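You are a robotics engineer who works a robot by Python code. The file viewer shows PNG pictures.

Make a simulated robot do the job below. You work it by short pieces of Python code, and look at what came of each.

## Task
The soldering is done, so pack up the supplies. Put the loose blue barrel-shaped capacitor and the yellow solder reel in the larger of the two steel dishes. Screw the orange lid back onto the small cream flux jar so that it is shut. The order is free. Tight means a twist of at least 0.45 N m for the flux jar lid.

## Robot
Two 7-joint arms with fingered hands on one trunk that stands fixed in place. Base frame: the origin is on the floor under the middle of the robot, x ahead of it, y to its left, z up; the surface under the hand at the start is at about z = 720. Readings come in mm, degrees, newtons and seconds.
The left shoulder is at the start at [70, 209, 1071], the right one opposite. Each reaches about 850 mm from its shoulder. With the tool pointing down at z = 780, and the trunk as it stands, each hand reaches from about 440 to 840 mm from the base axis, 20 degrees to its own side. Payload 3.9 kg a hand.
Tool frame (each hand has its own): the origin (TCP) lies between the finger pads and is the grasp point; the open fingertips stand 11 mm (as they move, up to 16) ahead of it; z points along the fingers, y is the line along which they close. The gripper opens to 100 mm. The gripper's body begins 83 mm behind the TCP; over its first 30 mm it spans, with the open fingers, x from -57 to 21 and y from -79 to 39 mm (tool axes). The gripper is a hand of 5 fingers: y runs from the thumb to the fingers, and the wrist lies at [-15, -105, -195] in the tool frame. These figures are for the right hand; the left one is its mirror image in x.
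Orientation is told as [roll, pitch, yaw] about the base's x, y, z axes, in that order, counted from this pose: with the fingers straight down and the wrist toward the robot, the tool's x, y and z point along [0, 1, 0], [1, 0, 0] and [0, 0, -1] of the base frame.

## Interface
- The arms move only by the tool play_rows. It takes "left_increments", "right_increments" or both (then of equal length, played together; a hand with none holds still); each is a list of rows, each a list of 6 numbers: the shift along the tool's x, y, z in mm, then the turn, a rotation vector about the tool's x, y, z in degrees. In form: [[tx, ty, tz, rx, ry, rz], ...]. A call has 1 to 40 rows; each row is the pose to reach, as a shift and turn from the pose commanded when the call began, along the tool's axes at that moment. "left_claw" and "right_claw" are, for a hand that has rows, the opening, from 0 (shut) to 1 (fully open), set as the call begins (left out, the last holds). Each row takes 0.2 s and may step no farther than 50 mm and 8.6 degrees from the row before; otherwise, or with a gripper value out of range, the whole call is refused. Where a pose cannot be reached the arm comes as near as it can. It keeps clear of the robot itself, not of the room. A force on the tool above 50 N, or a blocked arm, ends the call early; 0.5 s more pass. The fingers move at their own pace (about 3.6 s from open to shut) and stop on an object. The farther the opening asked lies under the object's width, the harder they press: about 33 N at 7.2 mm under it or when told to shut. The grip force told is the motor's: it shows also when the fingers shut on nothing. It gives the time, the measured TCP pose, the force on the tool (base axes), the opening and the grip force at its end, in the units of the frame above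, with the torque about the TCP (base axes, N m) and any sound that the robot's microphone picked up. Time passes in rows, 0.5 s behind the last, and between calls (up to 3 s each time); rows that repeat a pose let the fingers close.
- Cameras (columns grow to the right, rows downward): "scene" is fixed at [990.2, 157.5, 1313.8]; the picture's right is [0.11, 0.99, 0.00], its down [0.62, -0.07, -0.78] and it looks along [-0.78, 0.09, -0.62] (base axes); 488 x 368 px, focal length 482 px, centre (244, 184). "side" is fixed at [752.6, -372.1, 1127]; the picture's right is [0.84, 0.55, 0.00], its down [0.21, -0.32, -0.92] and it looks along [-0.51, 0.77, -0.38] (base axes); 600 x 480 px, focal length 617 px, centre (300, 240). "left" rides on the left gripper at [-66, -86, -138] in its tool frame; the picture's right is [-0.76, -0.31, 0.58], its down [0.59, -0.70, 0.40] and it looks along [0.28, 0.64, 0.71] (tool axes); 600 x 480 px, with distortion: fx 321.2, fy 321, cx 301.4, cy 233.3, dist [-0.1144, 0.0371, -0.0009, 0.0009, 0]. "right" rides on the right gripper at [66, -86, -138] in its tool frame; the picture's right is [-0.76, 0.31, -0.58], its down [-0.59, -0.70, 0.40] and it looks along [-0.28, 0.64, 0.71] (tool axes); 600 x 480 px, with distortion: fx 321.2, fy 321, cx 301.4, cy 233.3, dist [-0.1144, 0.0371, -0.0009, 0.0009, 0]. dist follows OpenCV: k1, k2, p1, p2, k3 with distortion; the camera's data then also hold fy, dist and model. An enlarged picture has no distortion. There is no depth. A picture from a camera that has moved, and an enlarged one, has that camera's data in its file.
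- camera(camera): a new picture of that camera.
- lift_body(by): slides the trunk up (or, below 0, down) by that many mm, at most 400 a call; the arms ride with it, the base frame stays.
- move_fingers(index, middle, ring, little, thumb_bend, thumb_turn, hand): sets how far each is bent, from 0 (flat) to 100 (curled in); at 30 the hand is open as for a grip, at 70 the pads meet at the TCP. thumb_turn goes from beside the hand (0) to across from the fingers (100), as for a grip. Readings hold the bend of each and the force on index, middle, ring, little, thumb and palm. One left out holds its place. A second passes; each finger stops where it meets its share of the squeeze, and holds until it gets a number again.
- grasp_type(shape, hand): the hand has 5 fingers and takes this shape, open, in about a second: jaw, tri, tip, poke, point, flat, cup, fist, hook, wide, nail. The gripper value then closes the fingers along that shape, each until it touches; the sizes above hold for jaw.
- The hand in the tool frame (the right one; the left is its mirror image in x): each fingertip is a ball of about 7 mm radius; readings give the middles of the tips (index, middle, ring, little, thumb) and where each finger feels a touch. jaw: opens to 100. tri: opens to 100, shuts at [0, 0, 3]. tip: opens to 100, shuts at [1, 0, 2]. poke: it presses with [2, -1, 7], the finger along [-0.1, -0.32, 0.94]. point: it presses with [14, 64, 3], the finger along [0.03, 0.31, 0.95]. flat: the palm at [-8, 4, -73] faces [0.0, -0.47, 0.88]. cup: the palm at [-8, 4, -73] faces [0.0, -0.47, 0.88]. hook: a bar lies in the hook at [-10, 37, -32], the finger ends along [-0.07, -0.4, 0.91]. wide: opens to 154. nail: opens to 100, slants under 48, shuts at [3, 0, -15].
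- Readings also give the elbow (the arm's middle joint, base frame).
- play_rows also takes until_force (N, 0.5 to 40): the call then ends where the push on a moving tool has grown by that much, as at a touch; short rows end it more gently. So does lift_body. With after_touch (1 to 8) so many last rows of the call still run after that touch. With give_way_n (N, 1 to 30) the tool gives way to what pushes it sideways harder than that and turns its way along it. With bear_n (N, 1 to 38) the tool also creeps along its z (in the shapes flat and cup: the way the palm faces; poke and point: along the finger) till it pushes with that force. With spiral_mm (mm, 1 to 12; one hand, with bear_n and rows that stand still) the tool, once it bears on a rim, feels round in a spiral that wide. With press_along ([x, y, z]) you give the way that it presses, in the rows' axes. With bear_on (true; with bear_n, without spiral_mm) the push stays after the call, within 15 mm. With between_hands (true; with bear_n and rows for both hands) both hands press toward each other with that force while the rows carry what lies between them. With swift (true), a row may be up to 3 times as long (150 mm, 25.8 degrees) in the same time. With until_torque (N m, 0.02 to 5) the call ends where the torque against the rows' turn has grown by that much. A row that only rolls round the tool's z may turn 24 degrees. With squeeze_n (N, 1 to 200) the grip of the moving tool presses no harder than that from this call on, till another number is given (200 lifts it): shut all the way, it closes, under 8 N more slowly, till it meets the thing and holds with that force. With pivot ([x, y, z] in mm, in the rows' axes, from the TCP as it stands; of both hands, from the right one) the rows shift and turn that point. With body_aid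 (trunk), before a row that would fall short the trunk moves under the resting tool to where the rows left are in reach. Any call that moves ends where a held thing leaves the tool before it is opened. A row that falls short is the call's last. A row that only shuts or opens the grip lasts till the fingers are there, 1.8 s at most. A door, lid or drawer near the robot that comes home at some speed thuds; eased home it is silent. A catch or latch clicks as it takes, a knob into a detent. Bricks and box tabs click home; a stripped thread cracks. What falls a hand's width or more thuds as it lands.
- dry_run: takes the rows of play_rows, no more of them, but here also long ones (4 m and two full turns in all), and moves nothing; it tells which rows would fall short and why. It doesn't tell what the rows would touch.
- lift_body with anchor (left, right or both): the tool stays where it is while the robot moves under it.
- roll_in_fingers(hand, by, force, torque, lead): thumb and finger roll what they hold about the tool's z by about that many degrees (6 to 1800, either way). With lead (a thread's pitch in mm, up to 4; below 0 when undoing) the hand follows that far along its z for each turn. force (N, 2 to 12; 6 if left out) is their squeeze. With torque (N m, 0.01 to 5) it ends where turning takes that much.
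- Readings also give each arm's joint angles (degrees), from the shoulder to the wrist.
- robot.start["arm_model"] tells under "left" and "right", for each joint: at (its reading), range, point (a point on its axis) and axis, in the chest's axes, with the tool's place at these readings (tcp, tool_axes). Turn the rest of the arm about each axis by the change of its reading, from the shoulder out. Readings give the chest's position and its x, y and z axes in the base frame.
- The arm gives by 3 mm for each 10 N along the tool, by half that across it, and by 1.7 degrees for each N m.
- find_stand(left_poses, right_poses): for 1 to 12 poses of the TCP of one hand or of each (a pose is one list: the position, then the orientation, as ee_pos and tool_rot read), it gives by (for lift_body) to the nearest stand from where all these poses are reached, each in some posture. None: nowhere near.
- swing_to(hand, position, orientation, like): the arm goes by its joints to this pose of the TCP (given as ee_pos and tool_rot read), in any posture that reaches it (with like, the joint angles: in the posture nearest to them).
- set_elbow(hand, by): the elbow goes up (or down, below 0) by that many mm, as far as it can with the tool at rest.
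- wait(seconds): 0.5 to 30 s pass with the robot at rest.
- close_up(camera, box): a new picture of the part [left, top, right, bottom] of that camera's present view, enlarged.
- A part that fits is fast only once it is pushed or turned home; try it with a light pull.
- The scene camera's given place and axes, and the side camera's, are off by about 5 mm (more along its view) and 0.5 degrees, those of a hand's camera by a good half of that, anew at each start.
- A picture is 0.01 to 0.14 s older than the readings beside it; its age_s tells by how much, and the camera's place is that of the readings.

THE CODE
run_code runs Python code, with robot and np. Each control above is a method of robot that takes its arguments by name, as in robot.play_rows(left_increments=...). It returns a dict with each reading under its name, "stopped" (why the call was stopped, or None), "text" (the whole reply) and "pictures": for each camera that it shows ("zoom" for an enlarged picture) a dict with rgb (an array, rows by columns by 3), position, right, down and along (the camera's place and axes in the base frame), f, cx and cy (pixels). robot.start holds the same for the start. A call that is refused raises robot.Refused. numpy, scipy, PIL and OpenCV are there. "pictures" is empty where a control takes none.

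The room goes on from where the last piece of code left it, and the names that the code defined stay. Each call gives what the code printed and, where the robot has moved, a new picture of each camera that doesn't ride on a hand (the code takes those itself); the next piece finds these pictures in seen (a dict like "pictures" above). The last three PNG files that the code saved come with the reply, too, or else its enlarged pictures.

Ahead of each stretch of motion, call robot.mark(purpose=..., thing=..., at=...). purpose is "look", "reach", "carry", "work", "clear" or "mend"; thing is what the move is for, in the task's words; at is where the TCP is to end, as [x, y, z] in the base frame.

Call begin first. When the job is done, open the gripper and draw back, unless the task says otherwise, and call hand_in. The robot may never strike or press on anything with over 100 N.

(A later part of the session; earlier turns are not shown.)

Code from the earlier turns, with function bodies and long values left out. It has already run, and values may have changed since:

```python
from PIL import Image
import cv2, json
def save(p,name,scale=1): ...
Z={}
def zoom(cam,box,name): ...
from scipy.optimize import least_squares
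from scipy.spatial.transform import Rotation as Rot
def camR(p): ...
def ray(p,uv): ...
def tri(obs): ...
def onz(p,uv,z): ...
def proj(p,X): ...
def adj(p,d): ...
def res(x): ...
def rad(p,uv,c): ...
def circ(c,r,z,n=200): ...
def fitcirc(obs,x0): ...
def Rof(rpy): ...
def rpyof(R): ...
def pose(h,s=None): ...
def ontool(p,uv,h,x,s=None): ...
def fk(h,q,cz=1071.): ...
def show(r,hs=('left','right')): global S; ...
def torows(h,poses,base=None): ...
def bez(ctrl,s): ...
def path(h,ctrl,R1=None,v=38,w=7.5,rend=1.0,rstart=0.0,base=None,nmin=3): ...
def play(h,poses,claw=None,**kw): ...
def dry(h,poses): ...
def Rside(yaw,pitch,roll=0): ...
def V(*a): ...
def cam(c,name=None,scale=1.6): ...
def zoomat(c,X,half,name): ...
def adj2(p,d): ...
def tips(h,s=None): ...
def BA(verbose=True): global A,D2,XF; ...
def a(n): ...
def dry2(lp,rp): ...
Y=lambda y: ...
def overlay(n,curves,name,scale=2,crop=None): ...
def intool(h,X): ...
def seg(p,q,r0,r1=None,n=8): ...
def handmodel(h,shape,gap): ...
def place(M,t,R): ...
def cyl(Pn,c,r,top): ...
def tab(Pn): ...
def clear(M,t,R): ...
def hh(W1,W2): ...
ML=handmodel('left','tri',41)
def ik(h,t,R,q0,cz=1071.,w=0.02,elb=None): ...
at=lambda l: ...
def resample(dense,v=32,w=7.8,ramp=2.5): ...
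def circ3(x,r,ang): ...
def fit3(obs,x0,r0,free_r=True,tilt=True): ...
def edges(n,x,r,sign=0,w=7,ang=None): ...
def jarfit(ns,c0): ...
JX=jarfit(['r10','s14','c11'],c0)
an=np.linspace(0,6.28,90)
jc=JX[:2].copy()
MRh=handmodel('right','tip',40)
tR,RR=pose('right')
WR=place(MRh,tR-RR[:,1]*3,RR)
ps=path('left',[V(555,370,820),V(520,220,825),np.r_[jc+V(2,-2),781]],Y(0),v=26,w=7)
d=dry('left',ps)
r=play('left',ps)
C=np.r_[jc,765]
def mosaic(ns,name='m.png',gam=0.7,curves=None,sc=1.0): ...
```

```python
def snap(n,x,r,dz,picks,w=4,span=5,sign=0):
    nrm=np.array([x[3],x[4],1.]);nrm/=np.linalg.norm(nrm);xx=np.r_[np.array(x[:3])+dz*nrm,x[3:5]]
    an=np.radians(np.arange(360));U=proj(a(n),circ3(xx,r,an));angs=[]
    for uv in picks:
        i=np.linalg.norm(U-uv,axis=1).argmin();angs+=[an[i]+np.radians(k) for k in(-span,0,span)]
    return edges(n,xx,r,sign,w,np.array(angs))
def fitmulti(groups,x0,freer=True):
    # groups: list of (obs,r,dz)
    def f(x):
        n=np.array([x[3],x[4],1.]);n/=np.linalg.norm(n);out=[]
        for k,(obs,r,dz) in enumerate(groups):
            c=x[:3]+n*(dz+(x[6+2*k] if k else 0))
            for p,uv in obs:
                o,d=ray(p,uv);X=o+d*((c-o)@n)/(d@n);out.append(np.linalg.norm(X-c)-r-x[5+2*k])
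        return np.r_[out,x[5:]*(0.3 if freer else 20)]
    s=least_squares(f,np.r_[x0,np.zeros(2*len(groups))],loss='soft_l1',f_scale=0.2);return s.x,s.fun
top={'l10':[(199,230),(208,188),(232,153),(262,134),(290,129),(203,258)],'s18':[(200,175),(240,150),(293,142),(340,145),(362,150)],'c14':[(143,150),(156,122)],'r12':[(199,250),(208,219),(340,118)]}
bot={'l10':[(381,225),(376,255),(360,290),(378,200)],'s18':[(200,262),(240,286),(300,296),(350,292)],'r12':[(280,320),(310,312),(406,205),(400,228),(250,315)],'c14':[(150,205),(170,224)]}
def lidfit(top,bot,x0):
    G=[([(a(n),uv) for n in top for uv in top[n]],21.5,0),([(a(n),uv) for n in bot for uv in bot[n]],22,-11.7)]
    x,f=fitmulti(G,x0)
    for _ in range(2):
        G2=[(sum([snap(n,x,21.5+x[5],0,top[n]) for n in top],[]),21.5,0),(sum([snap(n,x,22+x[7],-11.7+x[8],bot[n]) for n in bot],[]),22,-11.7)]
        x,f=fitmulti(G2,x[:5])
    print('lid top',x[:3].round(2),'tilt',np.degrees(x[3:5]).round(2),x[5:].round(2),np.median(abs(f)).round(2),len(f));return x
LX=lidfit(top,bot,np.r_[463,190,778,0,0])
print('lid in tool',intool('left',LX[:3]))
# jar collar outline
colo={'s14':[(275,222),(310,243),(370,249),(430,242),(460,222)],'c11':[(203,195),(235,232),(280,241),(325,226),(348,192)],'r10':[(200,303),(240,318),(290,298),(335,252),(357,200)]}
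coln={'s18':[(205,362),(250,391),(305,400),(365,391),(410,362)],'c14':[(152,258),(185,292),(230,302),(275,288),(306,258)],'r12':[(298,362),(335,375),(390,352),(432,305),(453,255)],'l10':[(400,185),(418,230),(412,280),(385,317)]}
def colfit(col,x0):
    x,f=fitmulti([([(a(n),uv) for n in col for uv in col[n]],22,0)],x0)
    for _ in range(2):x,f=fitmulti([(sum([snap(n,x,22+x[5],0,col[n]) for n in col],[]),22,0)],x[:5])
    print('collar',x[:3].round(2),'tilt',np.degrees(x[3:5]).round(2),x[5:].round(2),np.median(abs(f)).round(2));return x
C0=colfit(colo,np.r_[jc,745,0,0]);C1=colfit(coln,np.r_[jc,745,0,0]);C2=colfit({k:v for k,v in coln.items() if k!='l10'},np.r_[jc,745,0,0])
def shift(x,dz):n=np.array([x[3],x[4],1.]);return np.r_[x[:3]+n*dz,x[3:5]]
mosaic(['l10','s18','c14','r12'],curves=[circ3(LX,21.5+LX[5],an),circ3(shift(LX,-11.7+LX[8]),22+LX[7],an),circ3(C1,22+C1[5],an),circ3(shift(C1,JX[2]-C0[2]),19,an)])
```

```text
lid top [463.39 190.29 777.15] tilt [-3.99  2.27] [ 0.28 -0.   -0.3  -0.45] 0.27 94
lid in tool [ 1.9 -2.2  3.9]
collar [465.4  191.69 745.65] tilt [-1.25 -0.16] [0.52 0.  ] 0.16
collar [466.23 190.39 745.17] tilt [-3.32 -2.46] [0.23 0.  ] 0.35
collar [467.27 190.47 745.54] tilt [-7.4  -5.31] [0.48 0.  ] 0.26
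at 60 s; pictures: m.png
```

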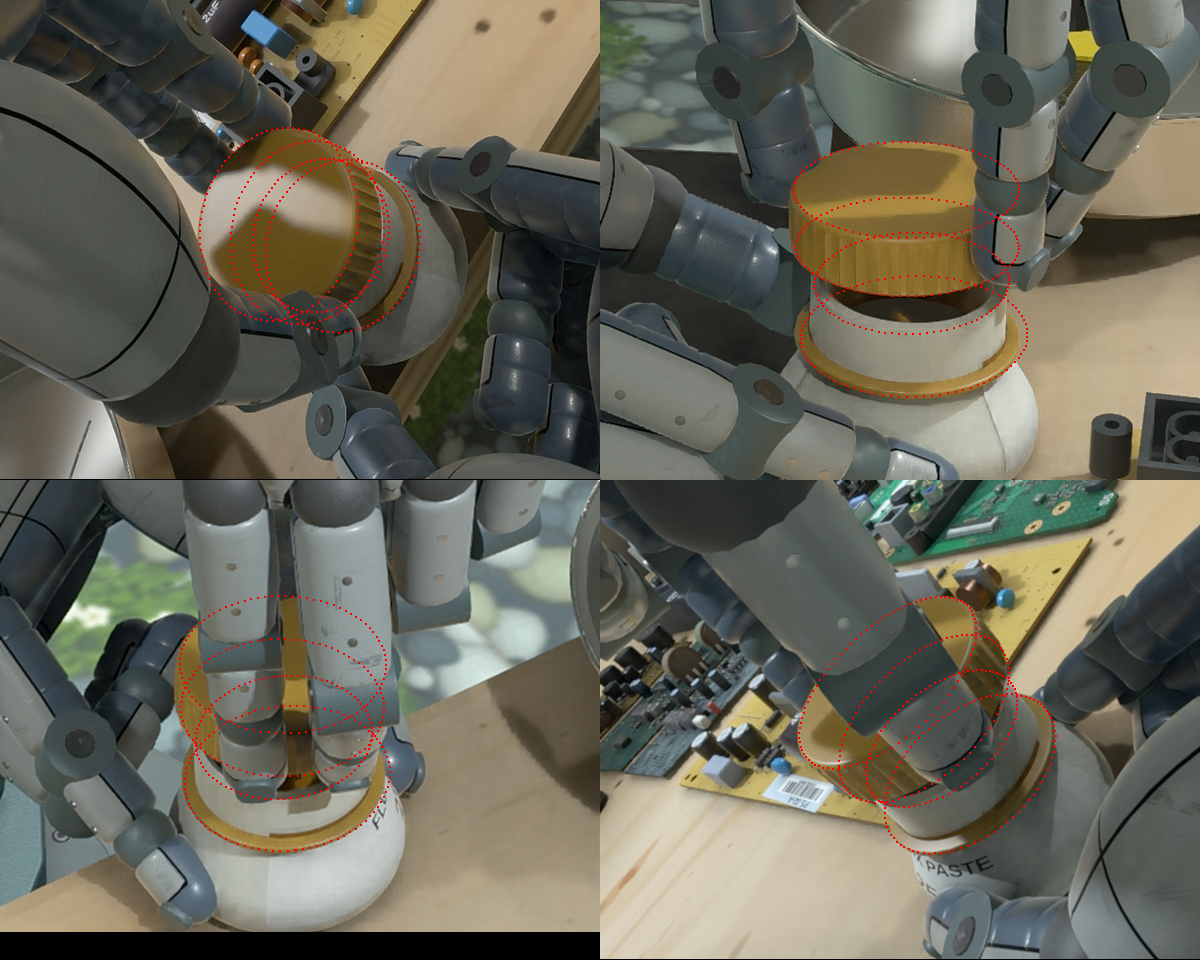

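```python
def warp(src,dst):
    p,q=Z[src],Z[dst];k=q['f']/p['f']
    M=np.array([[k,0,q['cx']-.5-k*(p['cx']-.5)],[0,k,q['cy']-.5-k*(p['cy']-.5)]])
    return cv2.warpAffine(np.asarray(p['rgb']).astype(np.uint8),M,q['rgb'].shape[1::-1],flags=cv2.INTER_CUBIC)
def match(i0,i1,box,m=12):
    l,t,r,b=box;g0=cv2.cvtColor(i0,cv2.COLOR_RGB2GRAY);g1=cv2.cvtColor(np.asarray(i1).astype(np.uint8),cv2.COLOR_RGB2GRAY)
    R=cv2.matchTemplate(g1[t-m:b+m,l-m:r+m],g0[t:b,l:r],cv2.TM_CCOEFF_NORMED);_,v,_,loc=cv2.minMaxLoc(R);return loc[0]-m,loc[1]-m,round(v,2)
print(match(warp('s14','s18'),Z['s18']['rgb'],(230,340,440,410)),match(warp('c11','c14'),Z['c14']['rgb'],(175,270,330,345)))
def joint(top,bot,col,LX,C1,rc=22.4,jtilt=1.0):
    ns=sorted(set(top)|set(bot)|set(col))
    x=np.r_[LX[:5],C1[:5],np.zeros(2*len(ns)),0,0,0,0]
    def camo(n,x):
        q=dict(a(n));i=ns.index(n);q['position']=q['position']+x[10+2*i]*q['right']+x[11+2*i]*q['down'];return q
    def snp(picks,n,xx,r,dz):
        i=ns.index(n);q=a(n);x2=np.array(xx,float);x2[:3]-=x[10+2*i]*q['right']+x[11+2*i]*q['down']
        return [(n,uv) for _,uv in snap(n,x2,r,dz,picks)]
    O=[[(n,uv) for n in g for uv in g[n]] for g in(top,bot,col)]
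    for it in range(3):
        def f(x):
            out=[];cc={n:camo(n,x) for n in ns}
            for obs,xx,r,dz in[(O[0],x[:5],21.7+x[-4],0),(O[1],x[:5],21.9+x[-3],-11.7+x[-2]),(O[2],x[5:10],rc+x[-1],0)]:
                nn=np.array([xx[3],xx[4],1.]);c=xx[:3]+nn*dz
                for n,uv in obs:
                    o,d=ray(cc[n],uv);X=o+d*((c-o)@nn)/(d@nn);out.append((np.linalg.norm(X-c)-r))
            return np.r_[out,x[10:-4]*0.25,x[-4:]*1.0,np.degrees(x[8:10])*jtilt]
        s=least_squares(f,x,loss='soft_l1',f_scale=0.3);x=s.x
        if it<2:O=[sum([snp(top[n],n,x[:5],21.7+x[-4],0) for n in top],[]),sum([snp(bot[n],n,x[:5],21.9+x[-3],-11.7+x[-2]) for n in bot],[]),sum([snp(col[n],n,x[5:10],rc+x[-1],0) for n in col],[])]
    print('lid',x[:3].round(2),np.degrees(x[3:5]).round(2),'collar',x[5:8].round(2),np.degrees(x[8:10]).round(2),dict(zip(ns,x[10:-4].reshape(-1,2).round(1).tolist())),x[-4:].round(2),np.median(abs(s.fun)).round(2));return x
J=joint(top,bot,coln,LX,np.r_[jc,745.5,0,0])
```

```text
(-1, 4, 0.98) (-6, 2, 0.98)
lid [463.13 190.44 776.89] [-3.66  1.77] collar [465.23 190.39 745.46] [-0.08  0.05] {'c14': [0.7, -0.7], 'l10': [0.3, -0.3], 'r12': [0.2, 0.4], 's18': [0.2, -0.2]} [ 0.25 -0.26 -0.   -0.07] 0.13
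at 60 s; pictures: none, as the robot has not moved
```

```python
t,R=pose('left');nl=np.array([J[3],J[4],1.]);nl/=np.linalg.norm(nl)
lid_t=R.T@(J[:3]-t);n_t=R.T@nl
jc=V(465.25,190.35)
Rl=Rot.from_rotvec(np.cross(nl,[0,0,1])).as_matrix()@R
tl=np.r_[jc,771.5]-Rl@lid_t
print(tl,rpyof(Rl))
r=play('left',path('left',[tl],Rl))
C=np.r_[jc,762]
zoomat('left',C,120,'l11');zoomat('side',C,50,'s19');zoomat('scene',C,41,'c15');zoomat('right',C,130,'r13')
def lidpred():
    t,R=pose('left');n=R@n_t;return np.r_[t+R@lid_t,n[:2]/n[2]]
LP=lidpred();print(LP[:3],np.degrees(LP[3:]))
mosaic(['l11','s19','c15','r13'],curves=[circ3(LP,21.9,an),circ3(shift(LP,-11.7),21.7,an),circ(jc,22.3,745.5,90)])
```

```text
[467.97776922 188.1837672  775.47536461] [ 1.64909267  3.55881611 -0.24718262]
t 61.3 stopped: None chest [-0.8, -0.0, 1069.8]
left {'ee_pos': [467.8, 189.6, 775.0], 'tool_rot': [1.5, 3.7, -0.1], 'wrist_force': [-0.4, 0.4, -0.1], 'wrist_torque': [0.01, 0.0, -0.02], 'finger_gap': 38.8, 'grip_force': 6.8, 'shape': 'fingers', 'bend': [54.0, 56.0, 99.0, 100.0, 62.0, 100.0], 'finger forces': [3.4, 3.2, 0.0, 0.0, 6.9, 0.0], 'fingertips': [[-5.9, 23.5, 4.4], [12.7, 21.8, 6.9], [23.1, -19.0, -49.3], [31.2, -17.5, -59.0], [1.4, -29.5, 6.0]], 'touch': [[-5.3, 18.8, 4.8], [10.5, 16.4, 6.4], None, None, [1.2, -24.2, 5.9]], 'joint angles': [145.9, -11.7, -1.9, 130.2, -22.0, 21.4, 19.4], 'elbow': [252.9, 152.2, 1287.7]}
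{"left joints allow a turn about the tool's z of": [290.0, 0.0]}
[465.05650798 191.74846227 771.02581144] [0.13837367 0.15002856]
at 61 s; pictures: scene, side, c15.png, r13.png, m.png
```

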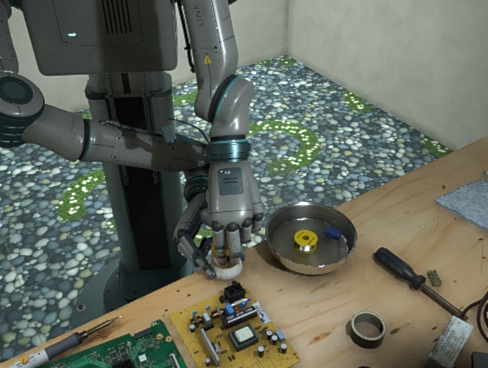

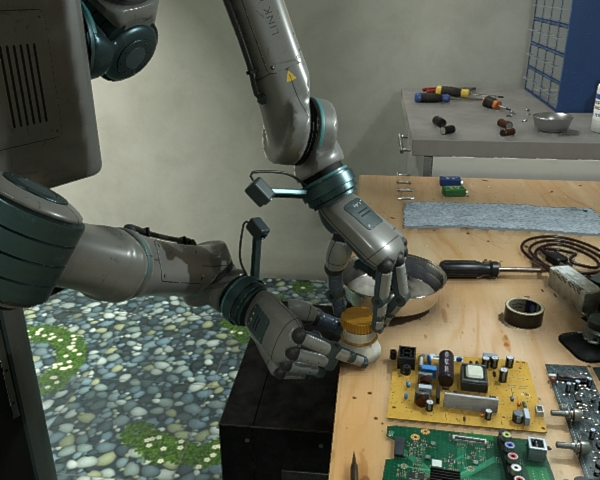

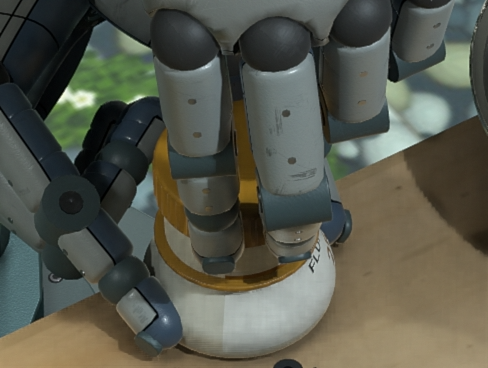

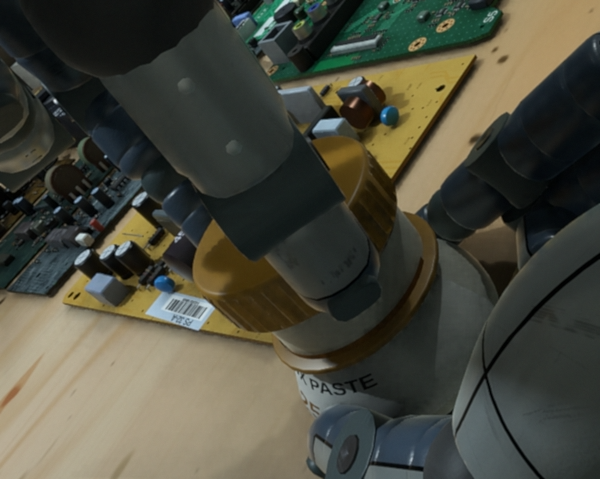

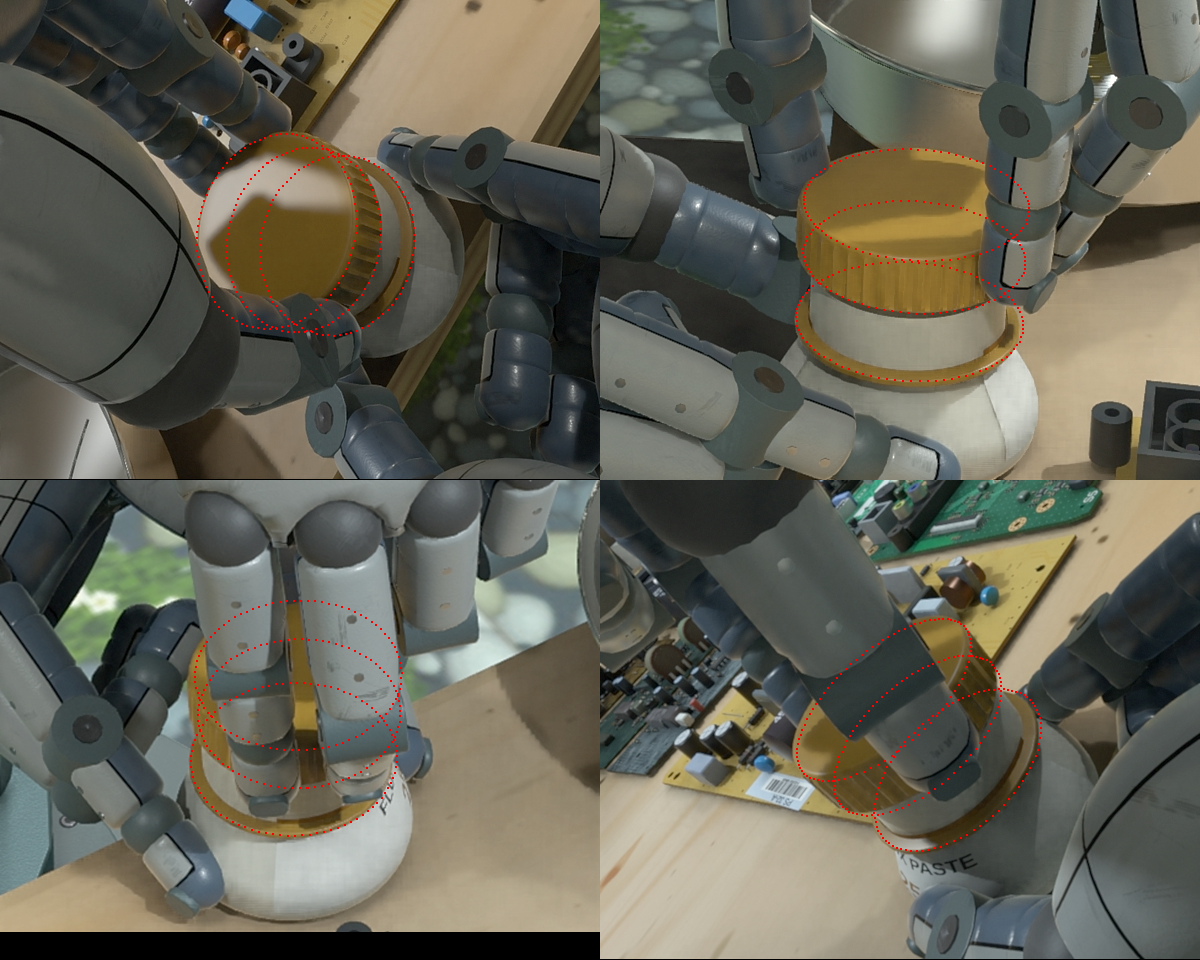

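```python
t,R=pose('left')
ps=[(t+V(0.2,-1.1,-dz),R) for dz in [0.5,1.5,3,4.5,6,7.5,9,10.5,12,13]]
r=play('left',ps,until_force=2.5);show(r,('right',))
def look4(k,curves=True):
    C=np.r_[jc,757]
    zoomat('left',C,120,'l%d'%k);zoomat('side',C,50,'s%d'%k);zoomat('scene',C,41,'c%d'%k);zoomat('right',C,130,'r%d'%k)
    import os
    for c in 'lscr':os.remove('%s%d.png'%(c,k))
    LP=lidpred();print('lid by hand',LP[:3].round(1),np.degrees(LP[3:]).round(1))
    mosaic([c+str(k) for c in 'lscr'],curves=[circ3(LP,21.9,an),circ(jc,22.3,745.5,90)] if curves else None)
look4(20)
```

```text
t 63.0 stopped: stopped in row 6 (left hand): the force on the tool changed by as much as was asked; the commanded pose now lies on the row's line, as far along as the tool got chest [-0.7, -0.1, 1069.7]
left {'ee_pos': [468.8, 187.8, 771.0], 'tool_rot': [1.5, 3.7, -0.1], 'wrist_force': [0.3, 0.5, 1.4], 'wrist_torque': [0.01, 0.02, 0.02], 'finger_gap': 38.7, 'grip_force': 6.3, 'shape': 'fingers', 'bend': [54.0, 56.0, 99.0, 100.0, 62.0, 100.0], 'finger forces': [3.5, 2.7, 0.1, 0.0, 6.9, 0.0], 'fingertips': [[-5.9, 23.5, 4.4], [12.7, 21.8, 6.9], [23.1, -19.0, -49.3], [31.2, -17.5, -59.0], [1.4, -29.5, 6.0]], 'touch': [[-3.8, 18.1, 5.3], [11.1, 16.9, 5.7], None, None, [0.8, -22.8, 5.8]], 'joint angles': [145.0, -12.2, -1.8, 129.7, -21.6, 21.8, 19.4], 'elbow': [254.4, 149.2, 1286.6]}
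{"left joints allow a turn about the tool's z of": [290.0, 0.0], 'stopped in row 6 (left hand)': "the force on the tool changed by as much as was asked; the commanded pose now lies on the row's line, as far along as the tool got"}
t 63.0 stopped: stopped in row 6 (left hand): the force on the tool changed by as much as was asked; the commanded pose now lies on the row's line, as far along as the tool got chest [-0.7, -0.1, 1069.7]
right {'ee_pos': [466.1, 185.0, 729.1], 'tool_rot': [69.8, 0.1, -55.2], 'wrist_force': [-0.2, 1.6, 1.9], 'wrist_torque': [-0.01, 0.0, -0.02], 'finger_gap': 31.0, 'grip_force': 30.0, 'shape': 'tip', 'bend': [55.0, 100.0, 100.0, 100.0, 55.0, 100.0], 'finger forces': [27.9, 0.1, 0.0, 0.0, 27.9, 0.0], 'fingertips': [[0.6, 24.3, 3.7], [-6.3, -14.6, -48.4], [-23.7, -20.4, -54.5], [-31.8, -16.9, -62.8], [0.0, -32.0, 2.8]], 'touch': [[-1.4, 20.6, 4.8], None, None, None, [-1.5, -28.4, 2.2]], 'joint angles': [66.7, -11.9, 58.0, 84.3, -42.7, 126.7, -24.6], 'elbow': [316.7, -124.7, 944.3]}
{"left joints allow a turn about the tool's z of": [290.0, 0.0], 'stopped in row 6 (left hand)': "the force on the tool changed by as much as was asked; the commanded pose now lies on the row's line, as far along as the tool got"}
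lid by hand [466.1 189.9 767. ] [0.1 0.2]
at 63 s; pictures: scene, side, m.png
```

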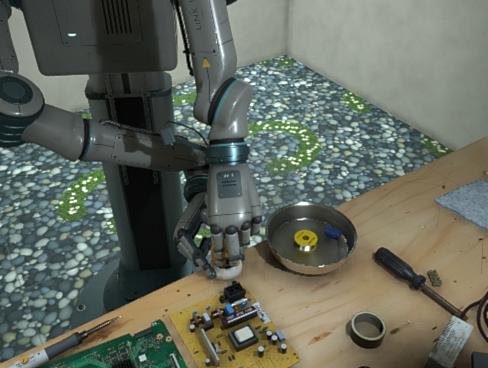

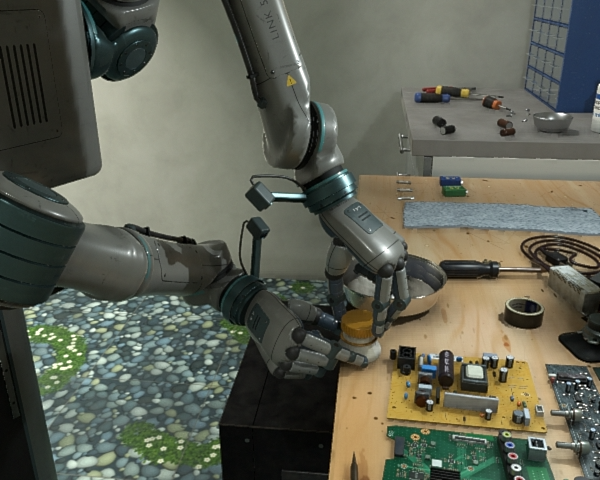

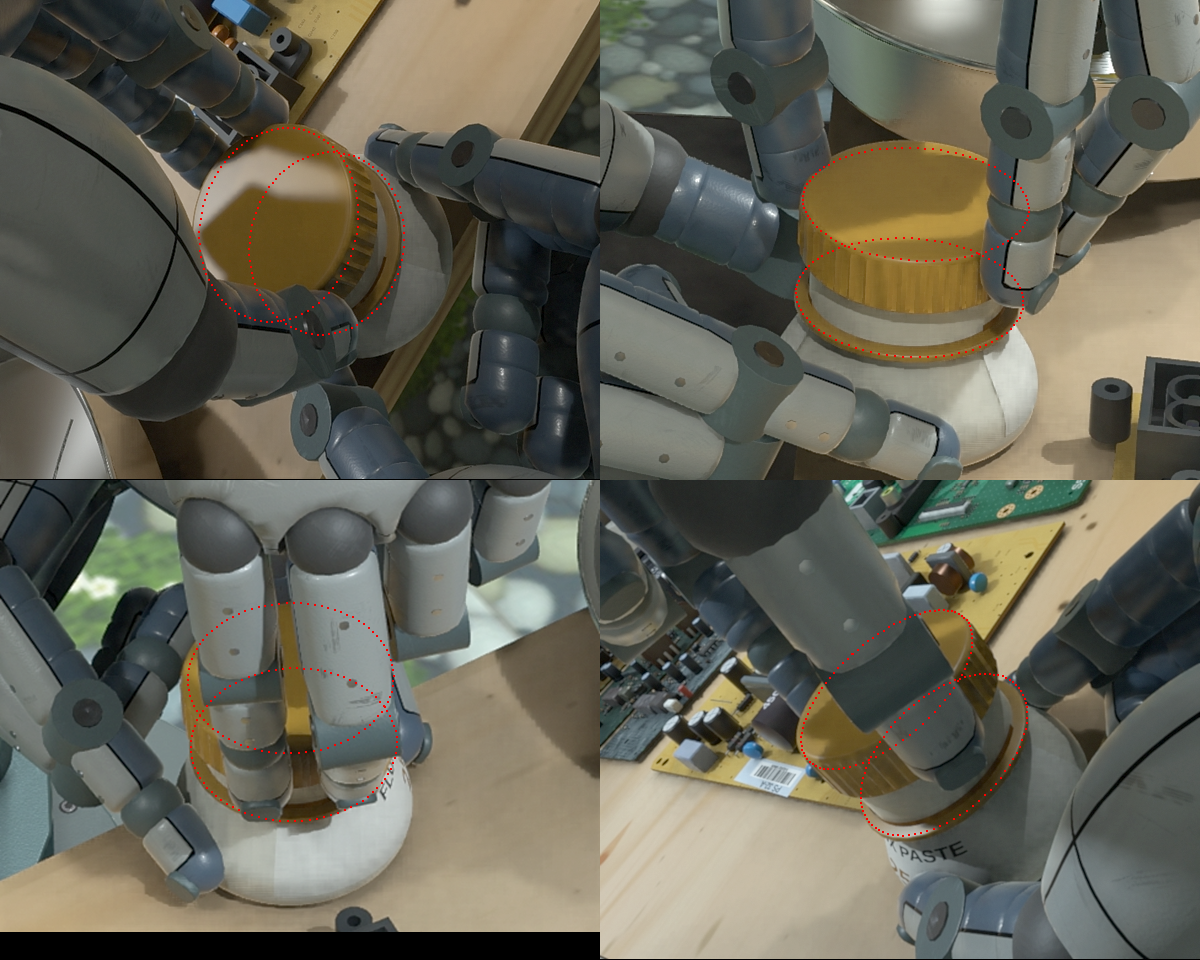

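```python
top={'l20':[(196,205),(210,172),(235,143),(262,128),(290,124),(320,135)],'s20':[(206,181),(240,152),(300,141),(350,148),(382,161)],'c20':[(148,160),(156,136)],'r20':[(198,250),(208,216),(345,129)]}
bot={'l20':[(378,220),(373,250),(358,282),(375,195)],'s20':[(208,272),(245,300),(300,313),(350,312),(375,307)],'r20':[(275,317),(305,308),(398,208),(390,228),(245,313)],'c20':[(158,222),(178,243)]}
coln={'s20':[(205,322),(250,352),(305,362),(365,354),(410,328)],'c20':[(160,245),(187,271),(245,280),(275,275),(312,253)],'r20':[(275,348),(315,361),(360,341),(408,292),(428,240)],'l20':[(385,180),(402,225),(398,275),(372,315)]}
J=joint(top,bot,coln,lidpred(),np.r_[jc,745.5,0,0])
print(match(warp('s18','s20'),Z['s20']['rgb'],(300,350,440,410)),match(warp('c14','c20'),Z['c20']['rgb'],(200,290,340,335)))
zoomat('side',np.r_[jc,755],30,'s21');zoomat('scene',np.r_[jc,755],25,'c21')
```

```text
lid [466.51 189.7  767.92] [ 1.98 -2.08] collar [464.7  190.95 744.62] [0.04 0.16] {'c20': [1.3, -0.4], 'l20': [0.5, 0.7], 'r20': [0.1, -0.0], 's20': [0.2, 0.0]} [ 0.09 -0.02  0.19 -0.15] 0.11
(0, 0, 0.94) (0, 0, 0.98)
at 63 s; pictures: s21.png, c21.png
```

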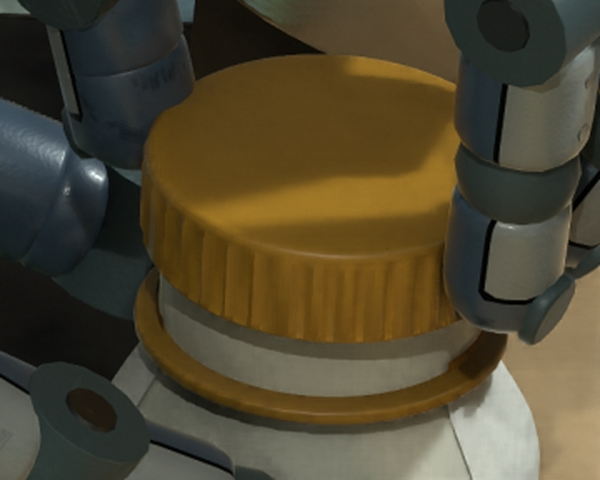

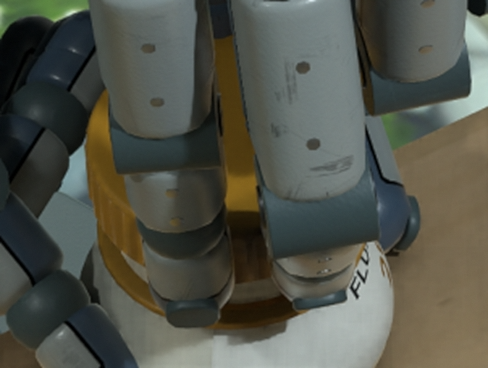

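```python
t,R=pose('left')
ps=[(t+V(-0.9,0.6,0.5),R)]+[(t+V(-1.6,1.1,-dz),R) for dz in [-0.4,0.6,2,3.5,5,6.5,8,9.5]]
r=play('left',ps,until_force=3);show(r,('right',))
look4(22)
```

```text
t 65.1 stopped: stopped in row 8 (left hand): the force on the tool changed by as much as was asked; the commanded pose now lies on the row's line, as far along as the tool got chest [-0.7, -0.1, 1069.7]
left {'ee_pos': [467.3, 188.6, 767.4], 'tool_rot': [1.5, 3.6, -0.3], 'wrist_force': [0.6, 0.5, 1.9], 'wrist_torque': [-0.03, 0.0, -0.01], 'finger_gap': 38.6, 'grip_force': 6.7, 'shape': 'fingers', 'bend': [54.0, 56.0, 99.0, 100.0, 62.0, 100.0], 'finger forces': [3.9, 3.2, 0.0, 0.0, 6.8, 0.0], 'fingertips': [[-5.9, 23.5, 4.4], [12.7, 21.8, 6.9], [23.1, -19.0, -49.3], [31.2, -17.5, -59.0], [1.8, -28.7, 5.6]], 'touch': [[-3.9, 20.7, 4.4], [10.5, 17.7, 5.6], None, None, [2.6, -23.4, 6.2]], 'joint angles': [144.3, -12.5, -2.1, 129.8, -21.6, 23.0, 18.9], 'elbow': [258.2, 149.1, 1284.2]}
{"left joints allow a turn about the tool's z of": [40.0, 0.0], 'stopped in row 8 (left hand)': "the force on the tool changed by as much as was asked; the commanded pose now lies on the row's line, as far along as the tool got"}
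t 65.1 stopped: stopped in row 8 (left hand): the force on the tool changed by as much as was asked; the commanded pose now lies on the row's line, as far along as the tool got chest [-0.7, -0.1, 1069.7]
right {'ee_pos': [466.1, 184.9, 729.2], 'tool_rot': [69.8, 0.2, -55.0], 'wrist_force': [-0.3, -0.2, 1.7], 'wrist_torque': [-0.06, -0.03, 0.04], 'finger_gap': 36.1, 'grip_force': 20.0, 'shape': 'tip', 'bend': [56.0, 100.0, 100.0, 100.0, 53.0, 99.0], 'finger forces': [19.3, 0.0, 0.1, 0.1, 18.4, 0.0], 'fingertips': [[-1.3, 23.2, 3.4], [-6.3, -14.6, -48.4], [-22.8, -18.8, -56.8], [-31.8, -16.9, -62.8], [1.0, -34.0, 3.5]], 'touch': [[-1.8, 18.6, 4.0], None, None, None, [0.0, -28.8, 3.2]], 'joint angles': [66.7, -11.9, 58.0, 84.4, -42.7, 126.6, -24.6], 'elbow': [316.7, -124.7, 944.3]}
{"left joints allow a turn about the tool's z of": [40.0, 0.0], 'stopped in row 8 (left hand)': "the force on the tool changed by as much as was asked; the commanded pose now lies on the row's line, as far along as the tool got"}
lid by hand [464.6 190.8 763.4] [0.  0.2]
at 65 s; pictures: scene, side, m.png
```

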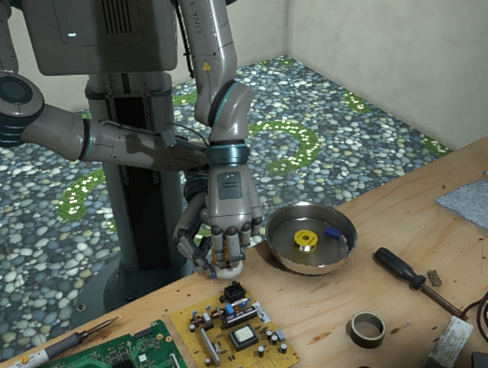

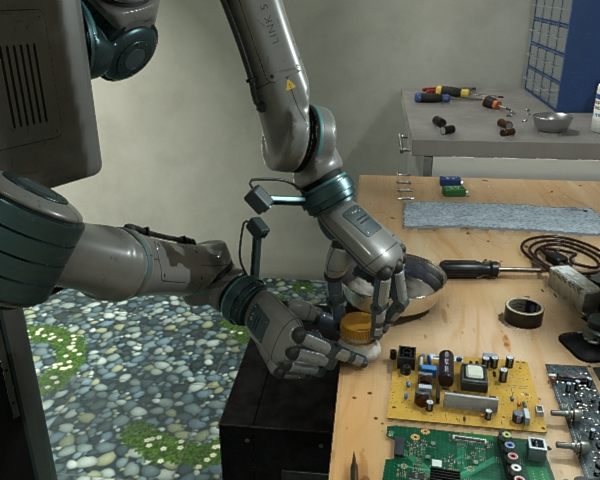

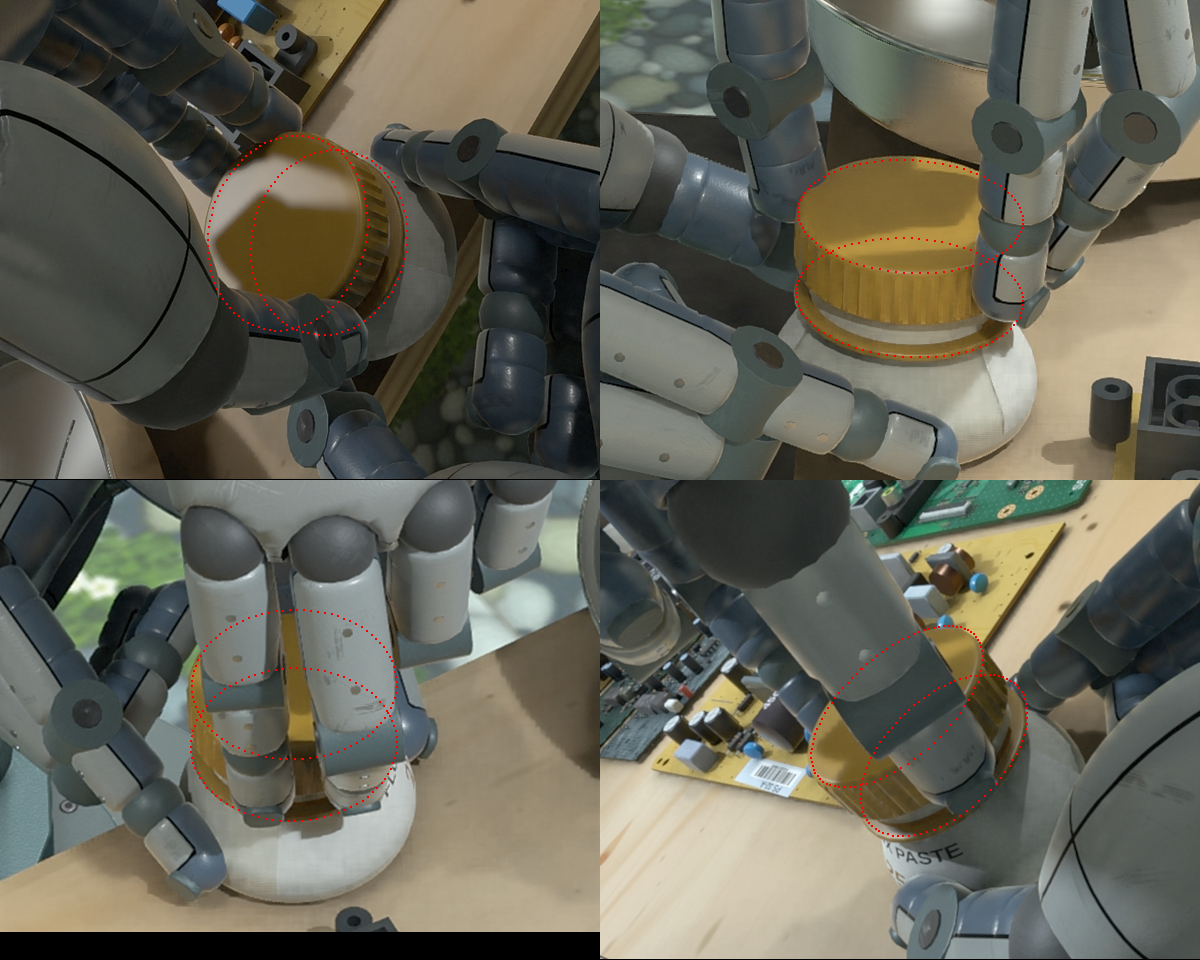

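```python
top={'l22':[(206,215),(220,180),(245,152),(272,136),(300,131),(330,141)],'s22':[(202,193),(240,164),(300,154),(350,161),(374,170)],'c22':[(153,165),(160,143)],'r22':[(208,268),(222,230),(355,146)]}
bot={'l22':[(388,225),(384,255),(368,290),(385,200)],'s22':[(205,287),(245,314),(300,324),(350,321),(370,316)],'r22':[(285,331),(315,321),(408,222),(400,243),(255,328)],'c22':[(160,222),(180,246)]}
coln={'s22':[(205,322),(250,352),(305,362),(365,354),(405,332)],'c22':[(163,245),(190,271),(248,280),(278,275),(315,253)],'r22':[(275,350),(315,363),(360,343),(408,294),(428,242)],'l22':[(390,185),(404,225),(400,275),(375,315)]}
J=joint(top,bot,coln,lidpred(),np.r_[jc,745.5,0,0])
print(match(warp('s18','s22'),Z['s22']['rgb'],(300,350,440,410)),match(warp('c14','c22'),Z['c22']['rgb'],(200,290,340,335)))
def turnposes(c,angs,base=None,lead=0.):
    t,R=base or pose('left');out=[];c=np.r_[c[:2],0]
    for g in angs:
        Q=Rot.from_euler('z',g,degrees=True).as_matrix();out.append((c+Q@(t-c)+V(0,0,lead*g/360),Q@R))
    return out
def ramp(total,step,r=1.5):
    n=int(np.ceil(abs(total)/step+r));tt=np.linspace(0,n,n*20+1);vel=np.minimum(1,np.minimum(tt,n-tt)/r);u=np.r_[0,np.cumsum((vel[1:]+vel[:-1])/2)];return (u/u[-1]*total)[20::20]
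dry('left',turnposes(J[5:7],ramp(-175,8.3)));print(ramp(-175,8.3).round(0))
```

```text
lid [465.08 190.85 763.62] [ 1.41 -1.46] collar [464.89 191.77 744.11] [-0.   -0.09] {'c22': [1.1, -0.3], 'l22': [0.2, 0.8], 'r22': [-0.0, 0.5], 's22': [0.5, 0.1]} [ 0.06  0.11  0.61 -0.05] 0.14
(0, 0, 0.89) (0, 1, 0.96)
every row is in reach
left fingertips at the last pose, as now bent (base frame): [[438.0, 199.0, 760.0], [442.0, 180.0, 759.0], [480.0, 175.0, 817.0], [479.0, 167.0, 827.0], [492.0, 196.0, 763.0]]
[  -3.  -10.  -18.  -26.  -35.  -43.  -51.  -59.  -67.  -75.  -83.  -92.
 -100. -108. -116. -124. -132. -140. -149. -157. -165. -172. -175.]
at 65 s; pictures: scene, side
```

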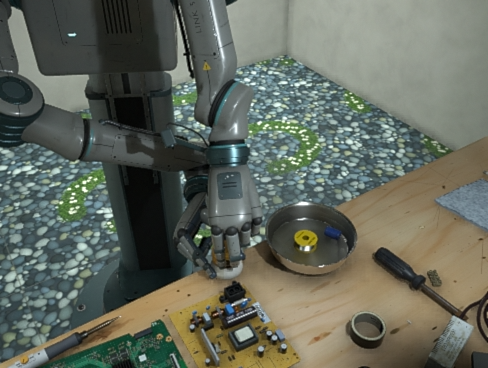

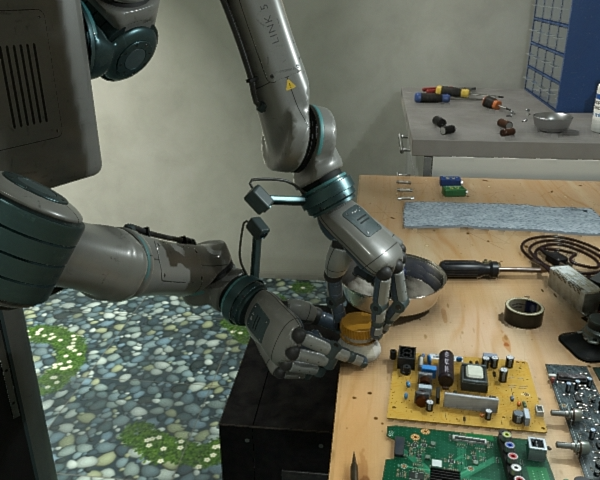

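```python
jc=V(464.9,191.0)
robot.mark(purpose='work',thing='orange lid',at=[465,191,764])
t,R=pose('left')
r=play('left',turnposes(jc,ramp(-165,8.3)),bear_n=3.5,press_along=[float(v) for v in R.T@V(0,0,-1)],until_torque=0.25);show(r,('right',))
look4(23)
```

```text
t 69.9 stopped: None chest [-1.1, -0.2, 1069.8]
left {'ee_pos': [461.8, 192.2, 762.8], 'tool_rot': [1.6, 3.5, -165.2], 'wrist_force': [1.8, -0.9, 4.0], 'wrist_torque': [-0.04, 0.03, 0.01], 'finger_gap': 37.9, 'grip_force': 7.5, 'shape': 'fingers', 'bend': [54.0, 56.0, 99.0, 100.0, 62.0, 100.0], 'finger forces': [3.3, 3.5, 0.1, 0.0, 7.6, 0.1], 'fingertips': [[-5.9, 23.5, 4.4], [12.7, 21.8, 6.9], [23.1, -19.0, -49.3], [31.2, -17.5, -59.0], [0.7, -28.5, 5.8]], 'touch': [[-3.9, 18.9, 3.8], [10.8, 17.0, 6.9], None, None, [1.9, -24.7, 5.5]], 'joint angles': [104.7, 40.1, 51.8, 86.7, -16.9, -100.8, -103.6], 'elbow': [303.1, 376.5, 1111.9]}
{"left joints allow a turn about the tool's z of": [130.0, -110.0]}
t 69.9 stopped: None chest [-1.1, -0.2, 1069.8]
right {'ee_pos': [464.5, 185.1, 731.2], 'tool_rot': [70.0, -0.1, -55.0], 'wrist_force': [-2.3, 0.3, 3.4], 'wrist_torque': [-0.12, -0.14, -0.08], 'finger_gap': 30.7, 'grip_force': 30.1, 'shape': 'tip', 'bend': [57.0, 100.0, 100.0, 100.0, 55.0, 100.0], 'finger forces': [29.5, 0.1, 0.0, 0.1, 28.4, 0.0], 'fingertips': [[1.4, 22.3, 4.3], [-8.0, -15.6, -48.7], [-22.8, -18.8, -56.8], [-31.8, -16.9, -62.8], [1.2, -33.4, 3.2]], 'touch': [[1.3, 19.1, 4.9], None, None, None, [0.3, -27.7, 4.1]], 'joint angles': [66.8, -12.1, 57.8, 84.3, -42.9, 127.0, -24.8], 'elbow': [317.7, -123.4, 947.7]}
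{"left joints allow a turn about the tool's z of": [130.0, -110.0]}
lid by hand [465.  190.8 758.8] [ 0.1 -0. ]
at 70 s; pictures: scene, side, m.png
```

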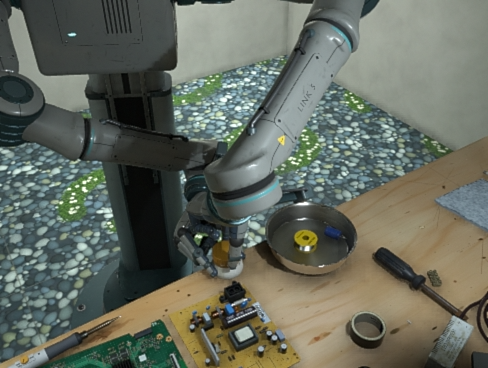

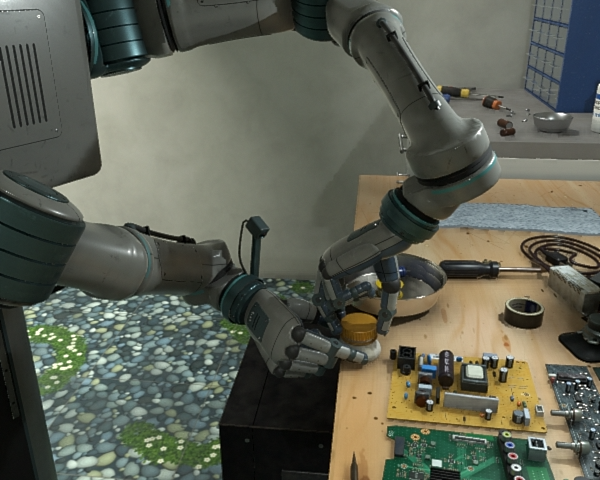

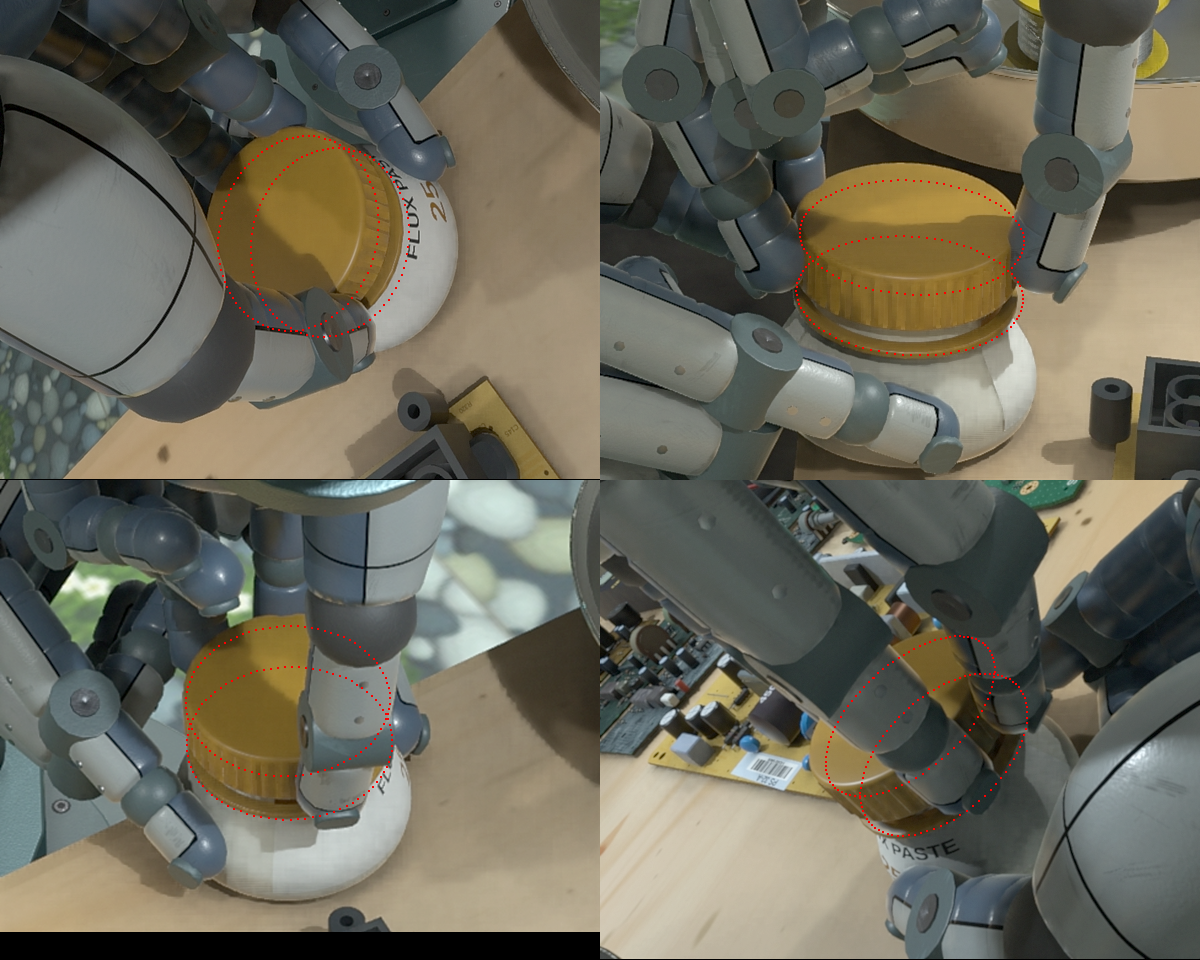

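```python
tR,RR=pose('right');WR=place(handmodel('right','tip',42),tR-RR[:,1]*3,RR)
for z in (763,766,769):print(z,min(hh(WR,place(handmodel('left','tri',56),np.r_[jc,z],Y(y))) for y in range(0,-166,-15)))
print(match(warp('s18','s23'),Z['s23']['rgb'],(370,340,440,410)),match(warp('c14','c23'),Z['c23']['rgb'],(200,290,340,335)))
t,R=pose('left');tc=np.r_[jc,767.]
ps=[(t,R),(t+V(0,0,0),R),((t+tc)/2,Rof([0.8,1.7,-163])),(tc,Y(-156))]+[(tc,Y(-156+g)) for g in ramp(150,17,1.2)]+[(np.r_[jc,764.],Y(-2)),(np.r_[jc,762.],Y(0))]
d=dry('left',ps)
if 'every row is in reach' in d['text']:
    robot.mark(purpose='work',thing='orange lid',at=[465,191,761])
    r=play('left',ps,claw=0.56);show(r,('right',));look4(24,False)
```

```text
763 (0.1, 'index', 'index')
766 (2.1, 'index', 'index')
769 (4.5, 'index', 'index')
(3, 8, 0.73) (0, 2, 0.88)
every row is in reach
left fingertips at the last pose, as now bent (base frame): [[489.0, 186.0, 757.0], [487.0, 205.0, 755.0], [446.0, 215.0, 811.0], [446.0, 223.0, 821.0], [436.0, 193.0, 756.0]]
t 74.5 stopped: None chest [-1.0, -0.2, 1069.5]
left {'ee_pos': [465.3, 191.0, 761.2], 'tool_rot': [0.0, -0.1, 0.6], 'wrist_force': [-0.4, -0.1, -0.1], 'wrist_torque': [0.04, 0.02, -0.02], 'finger_gap': 56.1, 'grip_force': 0.0, 'shape': 'tri', 'bend': [48.0, 47.0, 94.0, 96.0, 47.0, 100.0], 'finger forces': [0.0, 0.0, 0.1, 0.1, 0.0, 0.0], 'fingertips': [[-9.4, 34.8, 3.9], [8.7, 35.7, 4.8], [23.1, -18.2, -40.3], [33.8, -15.8, -49.0], [-0.6, -36.6, 3.0]], 'joint angles': [142.7, -3.8, -0.5, 132.1, -10.6, 30.7, -1.4], 'elbow': [270.1, 189.9, 1282.6]}
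{"left joints allow a turn about the tool's z of": [290.0, -10.0]}
t 74.5 stopped: None chest [-1.0, -0.2, 1069.5]
right {'ee_pos': [465.6, 184.8, 732.7], 'tool_rot': [70.1, 0.0, -55.0], 'wrist_force': [0.0, -0.3, 5.7], 'wrist_torque': [-0.04, -0.1, -0.02], 'finger_gap': 30.0, 'grip_force': 30.1, 'shape': 'tip', 'bend': [55.0, 100.0, 100.0, 100.0, 55.0, 99.0], 'finger forces': [28.2, 0.0, 0.1, 0.0, 25.7, 0.0], 'fingertips': [[-0.2, 23.4, 4.0], [-8.0, -15.6, -48.7], [-22.8, -18.8, -56.8], [-31.8, -16.9, -62.8], [0.8, -31.2, 2.8]], 'touch': [[0.4, 19.6, 4.3], None, None, None, [-0.2, -27.1, 2.3]], 'joint angles': [66.9, -11.9, 58.0, 84.5, -42.8, 126.9, -24.7], 'elbow': [320.4, -128.3, 943.1]}
{"left joints allow a turn about the tool's z of": [290.0, -10.0]}
lid by hand [462.8 193.  757. ] [-3.7  1.6]
at 74 s; pictures: scene, side, m.png
```

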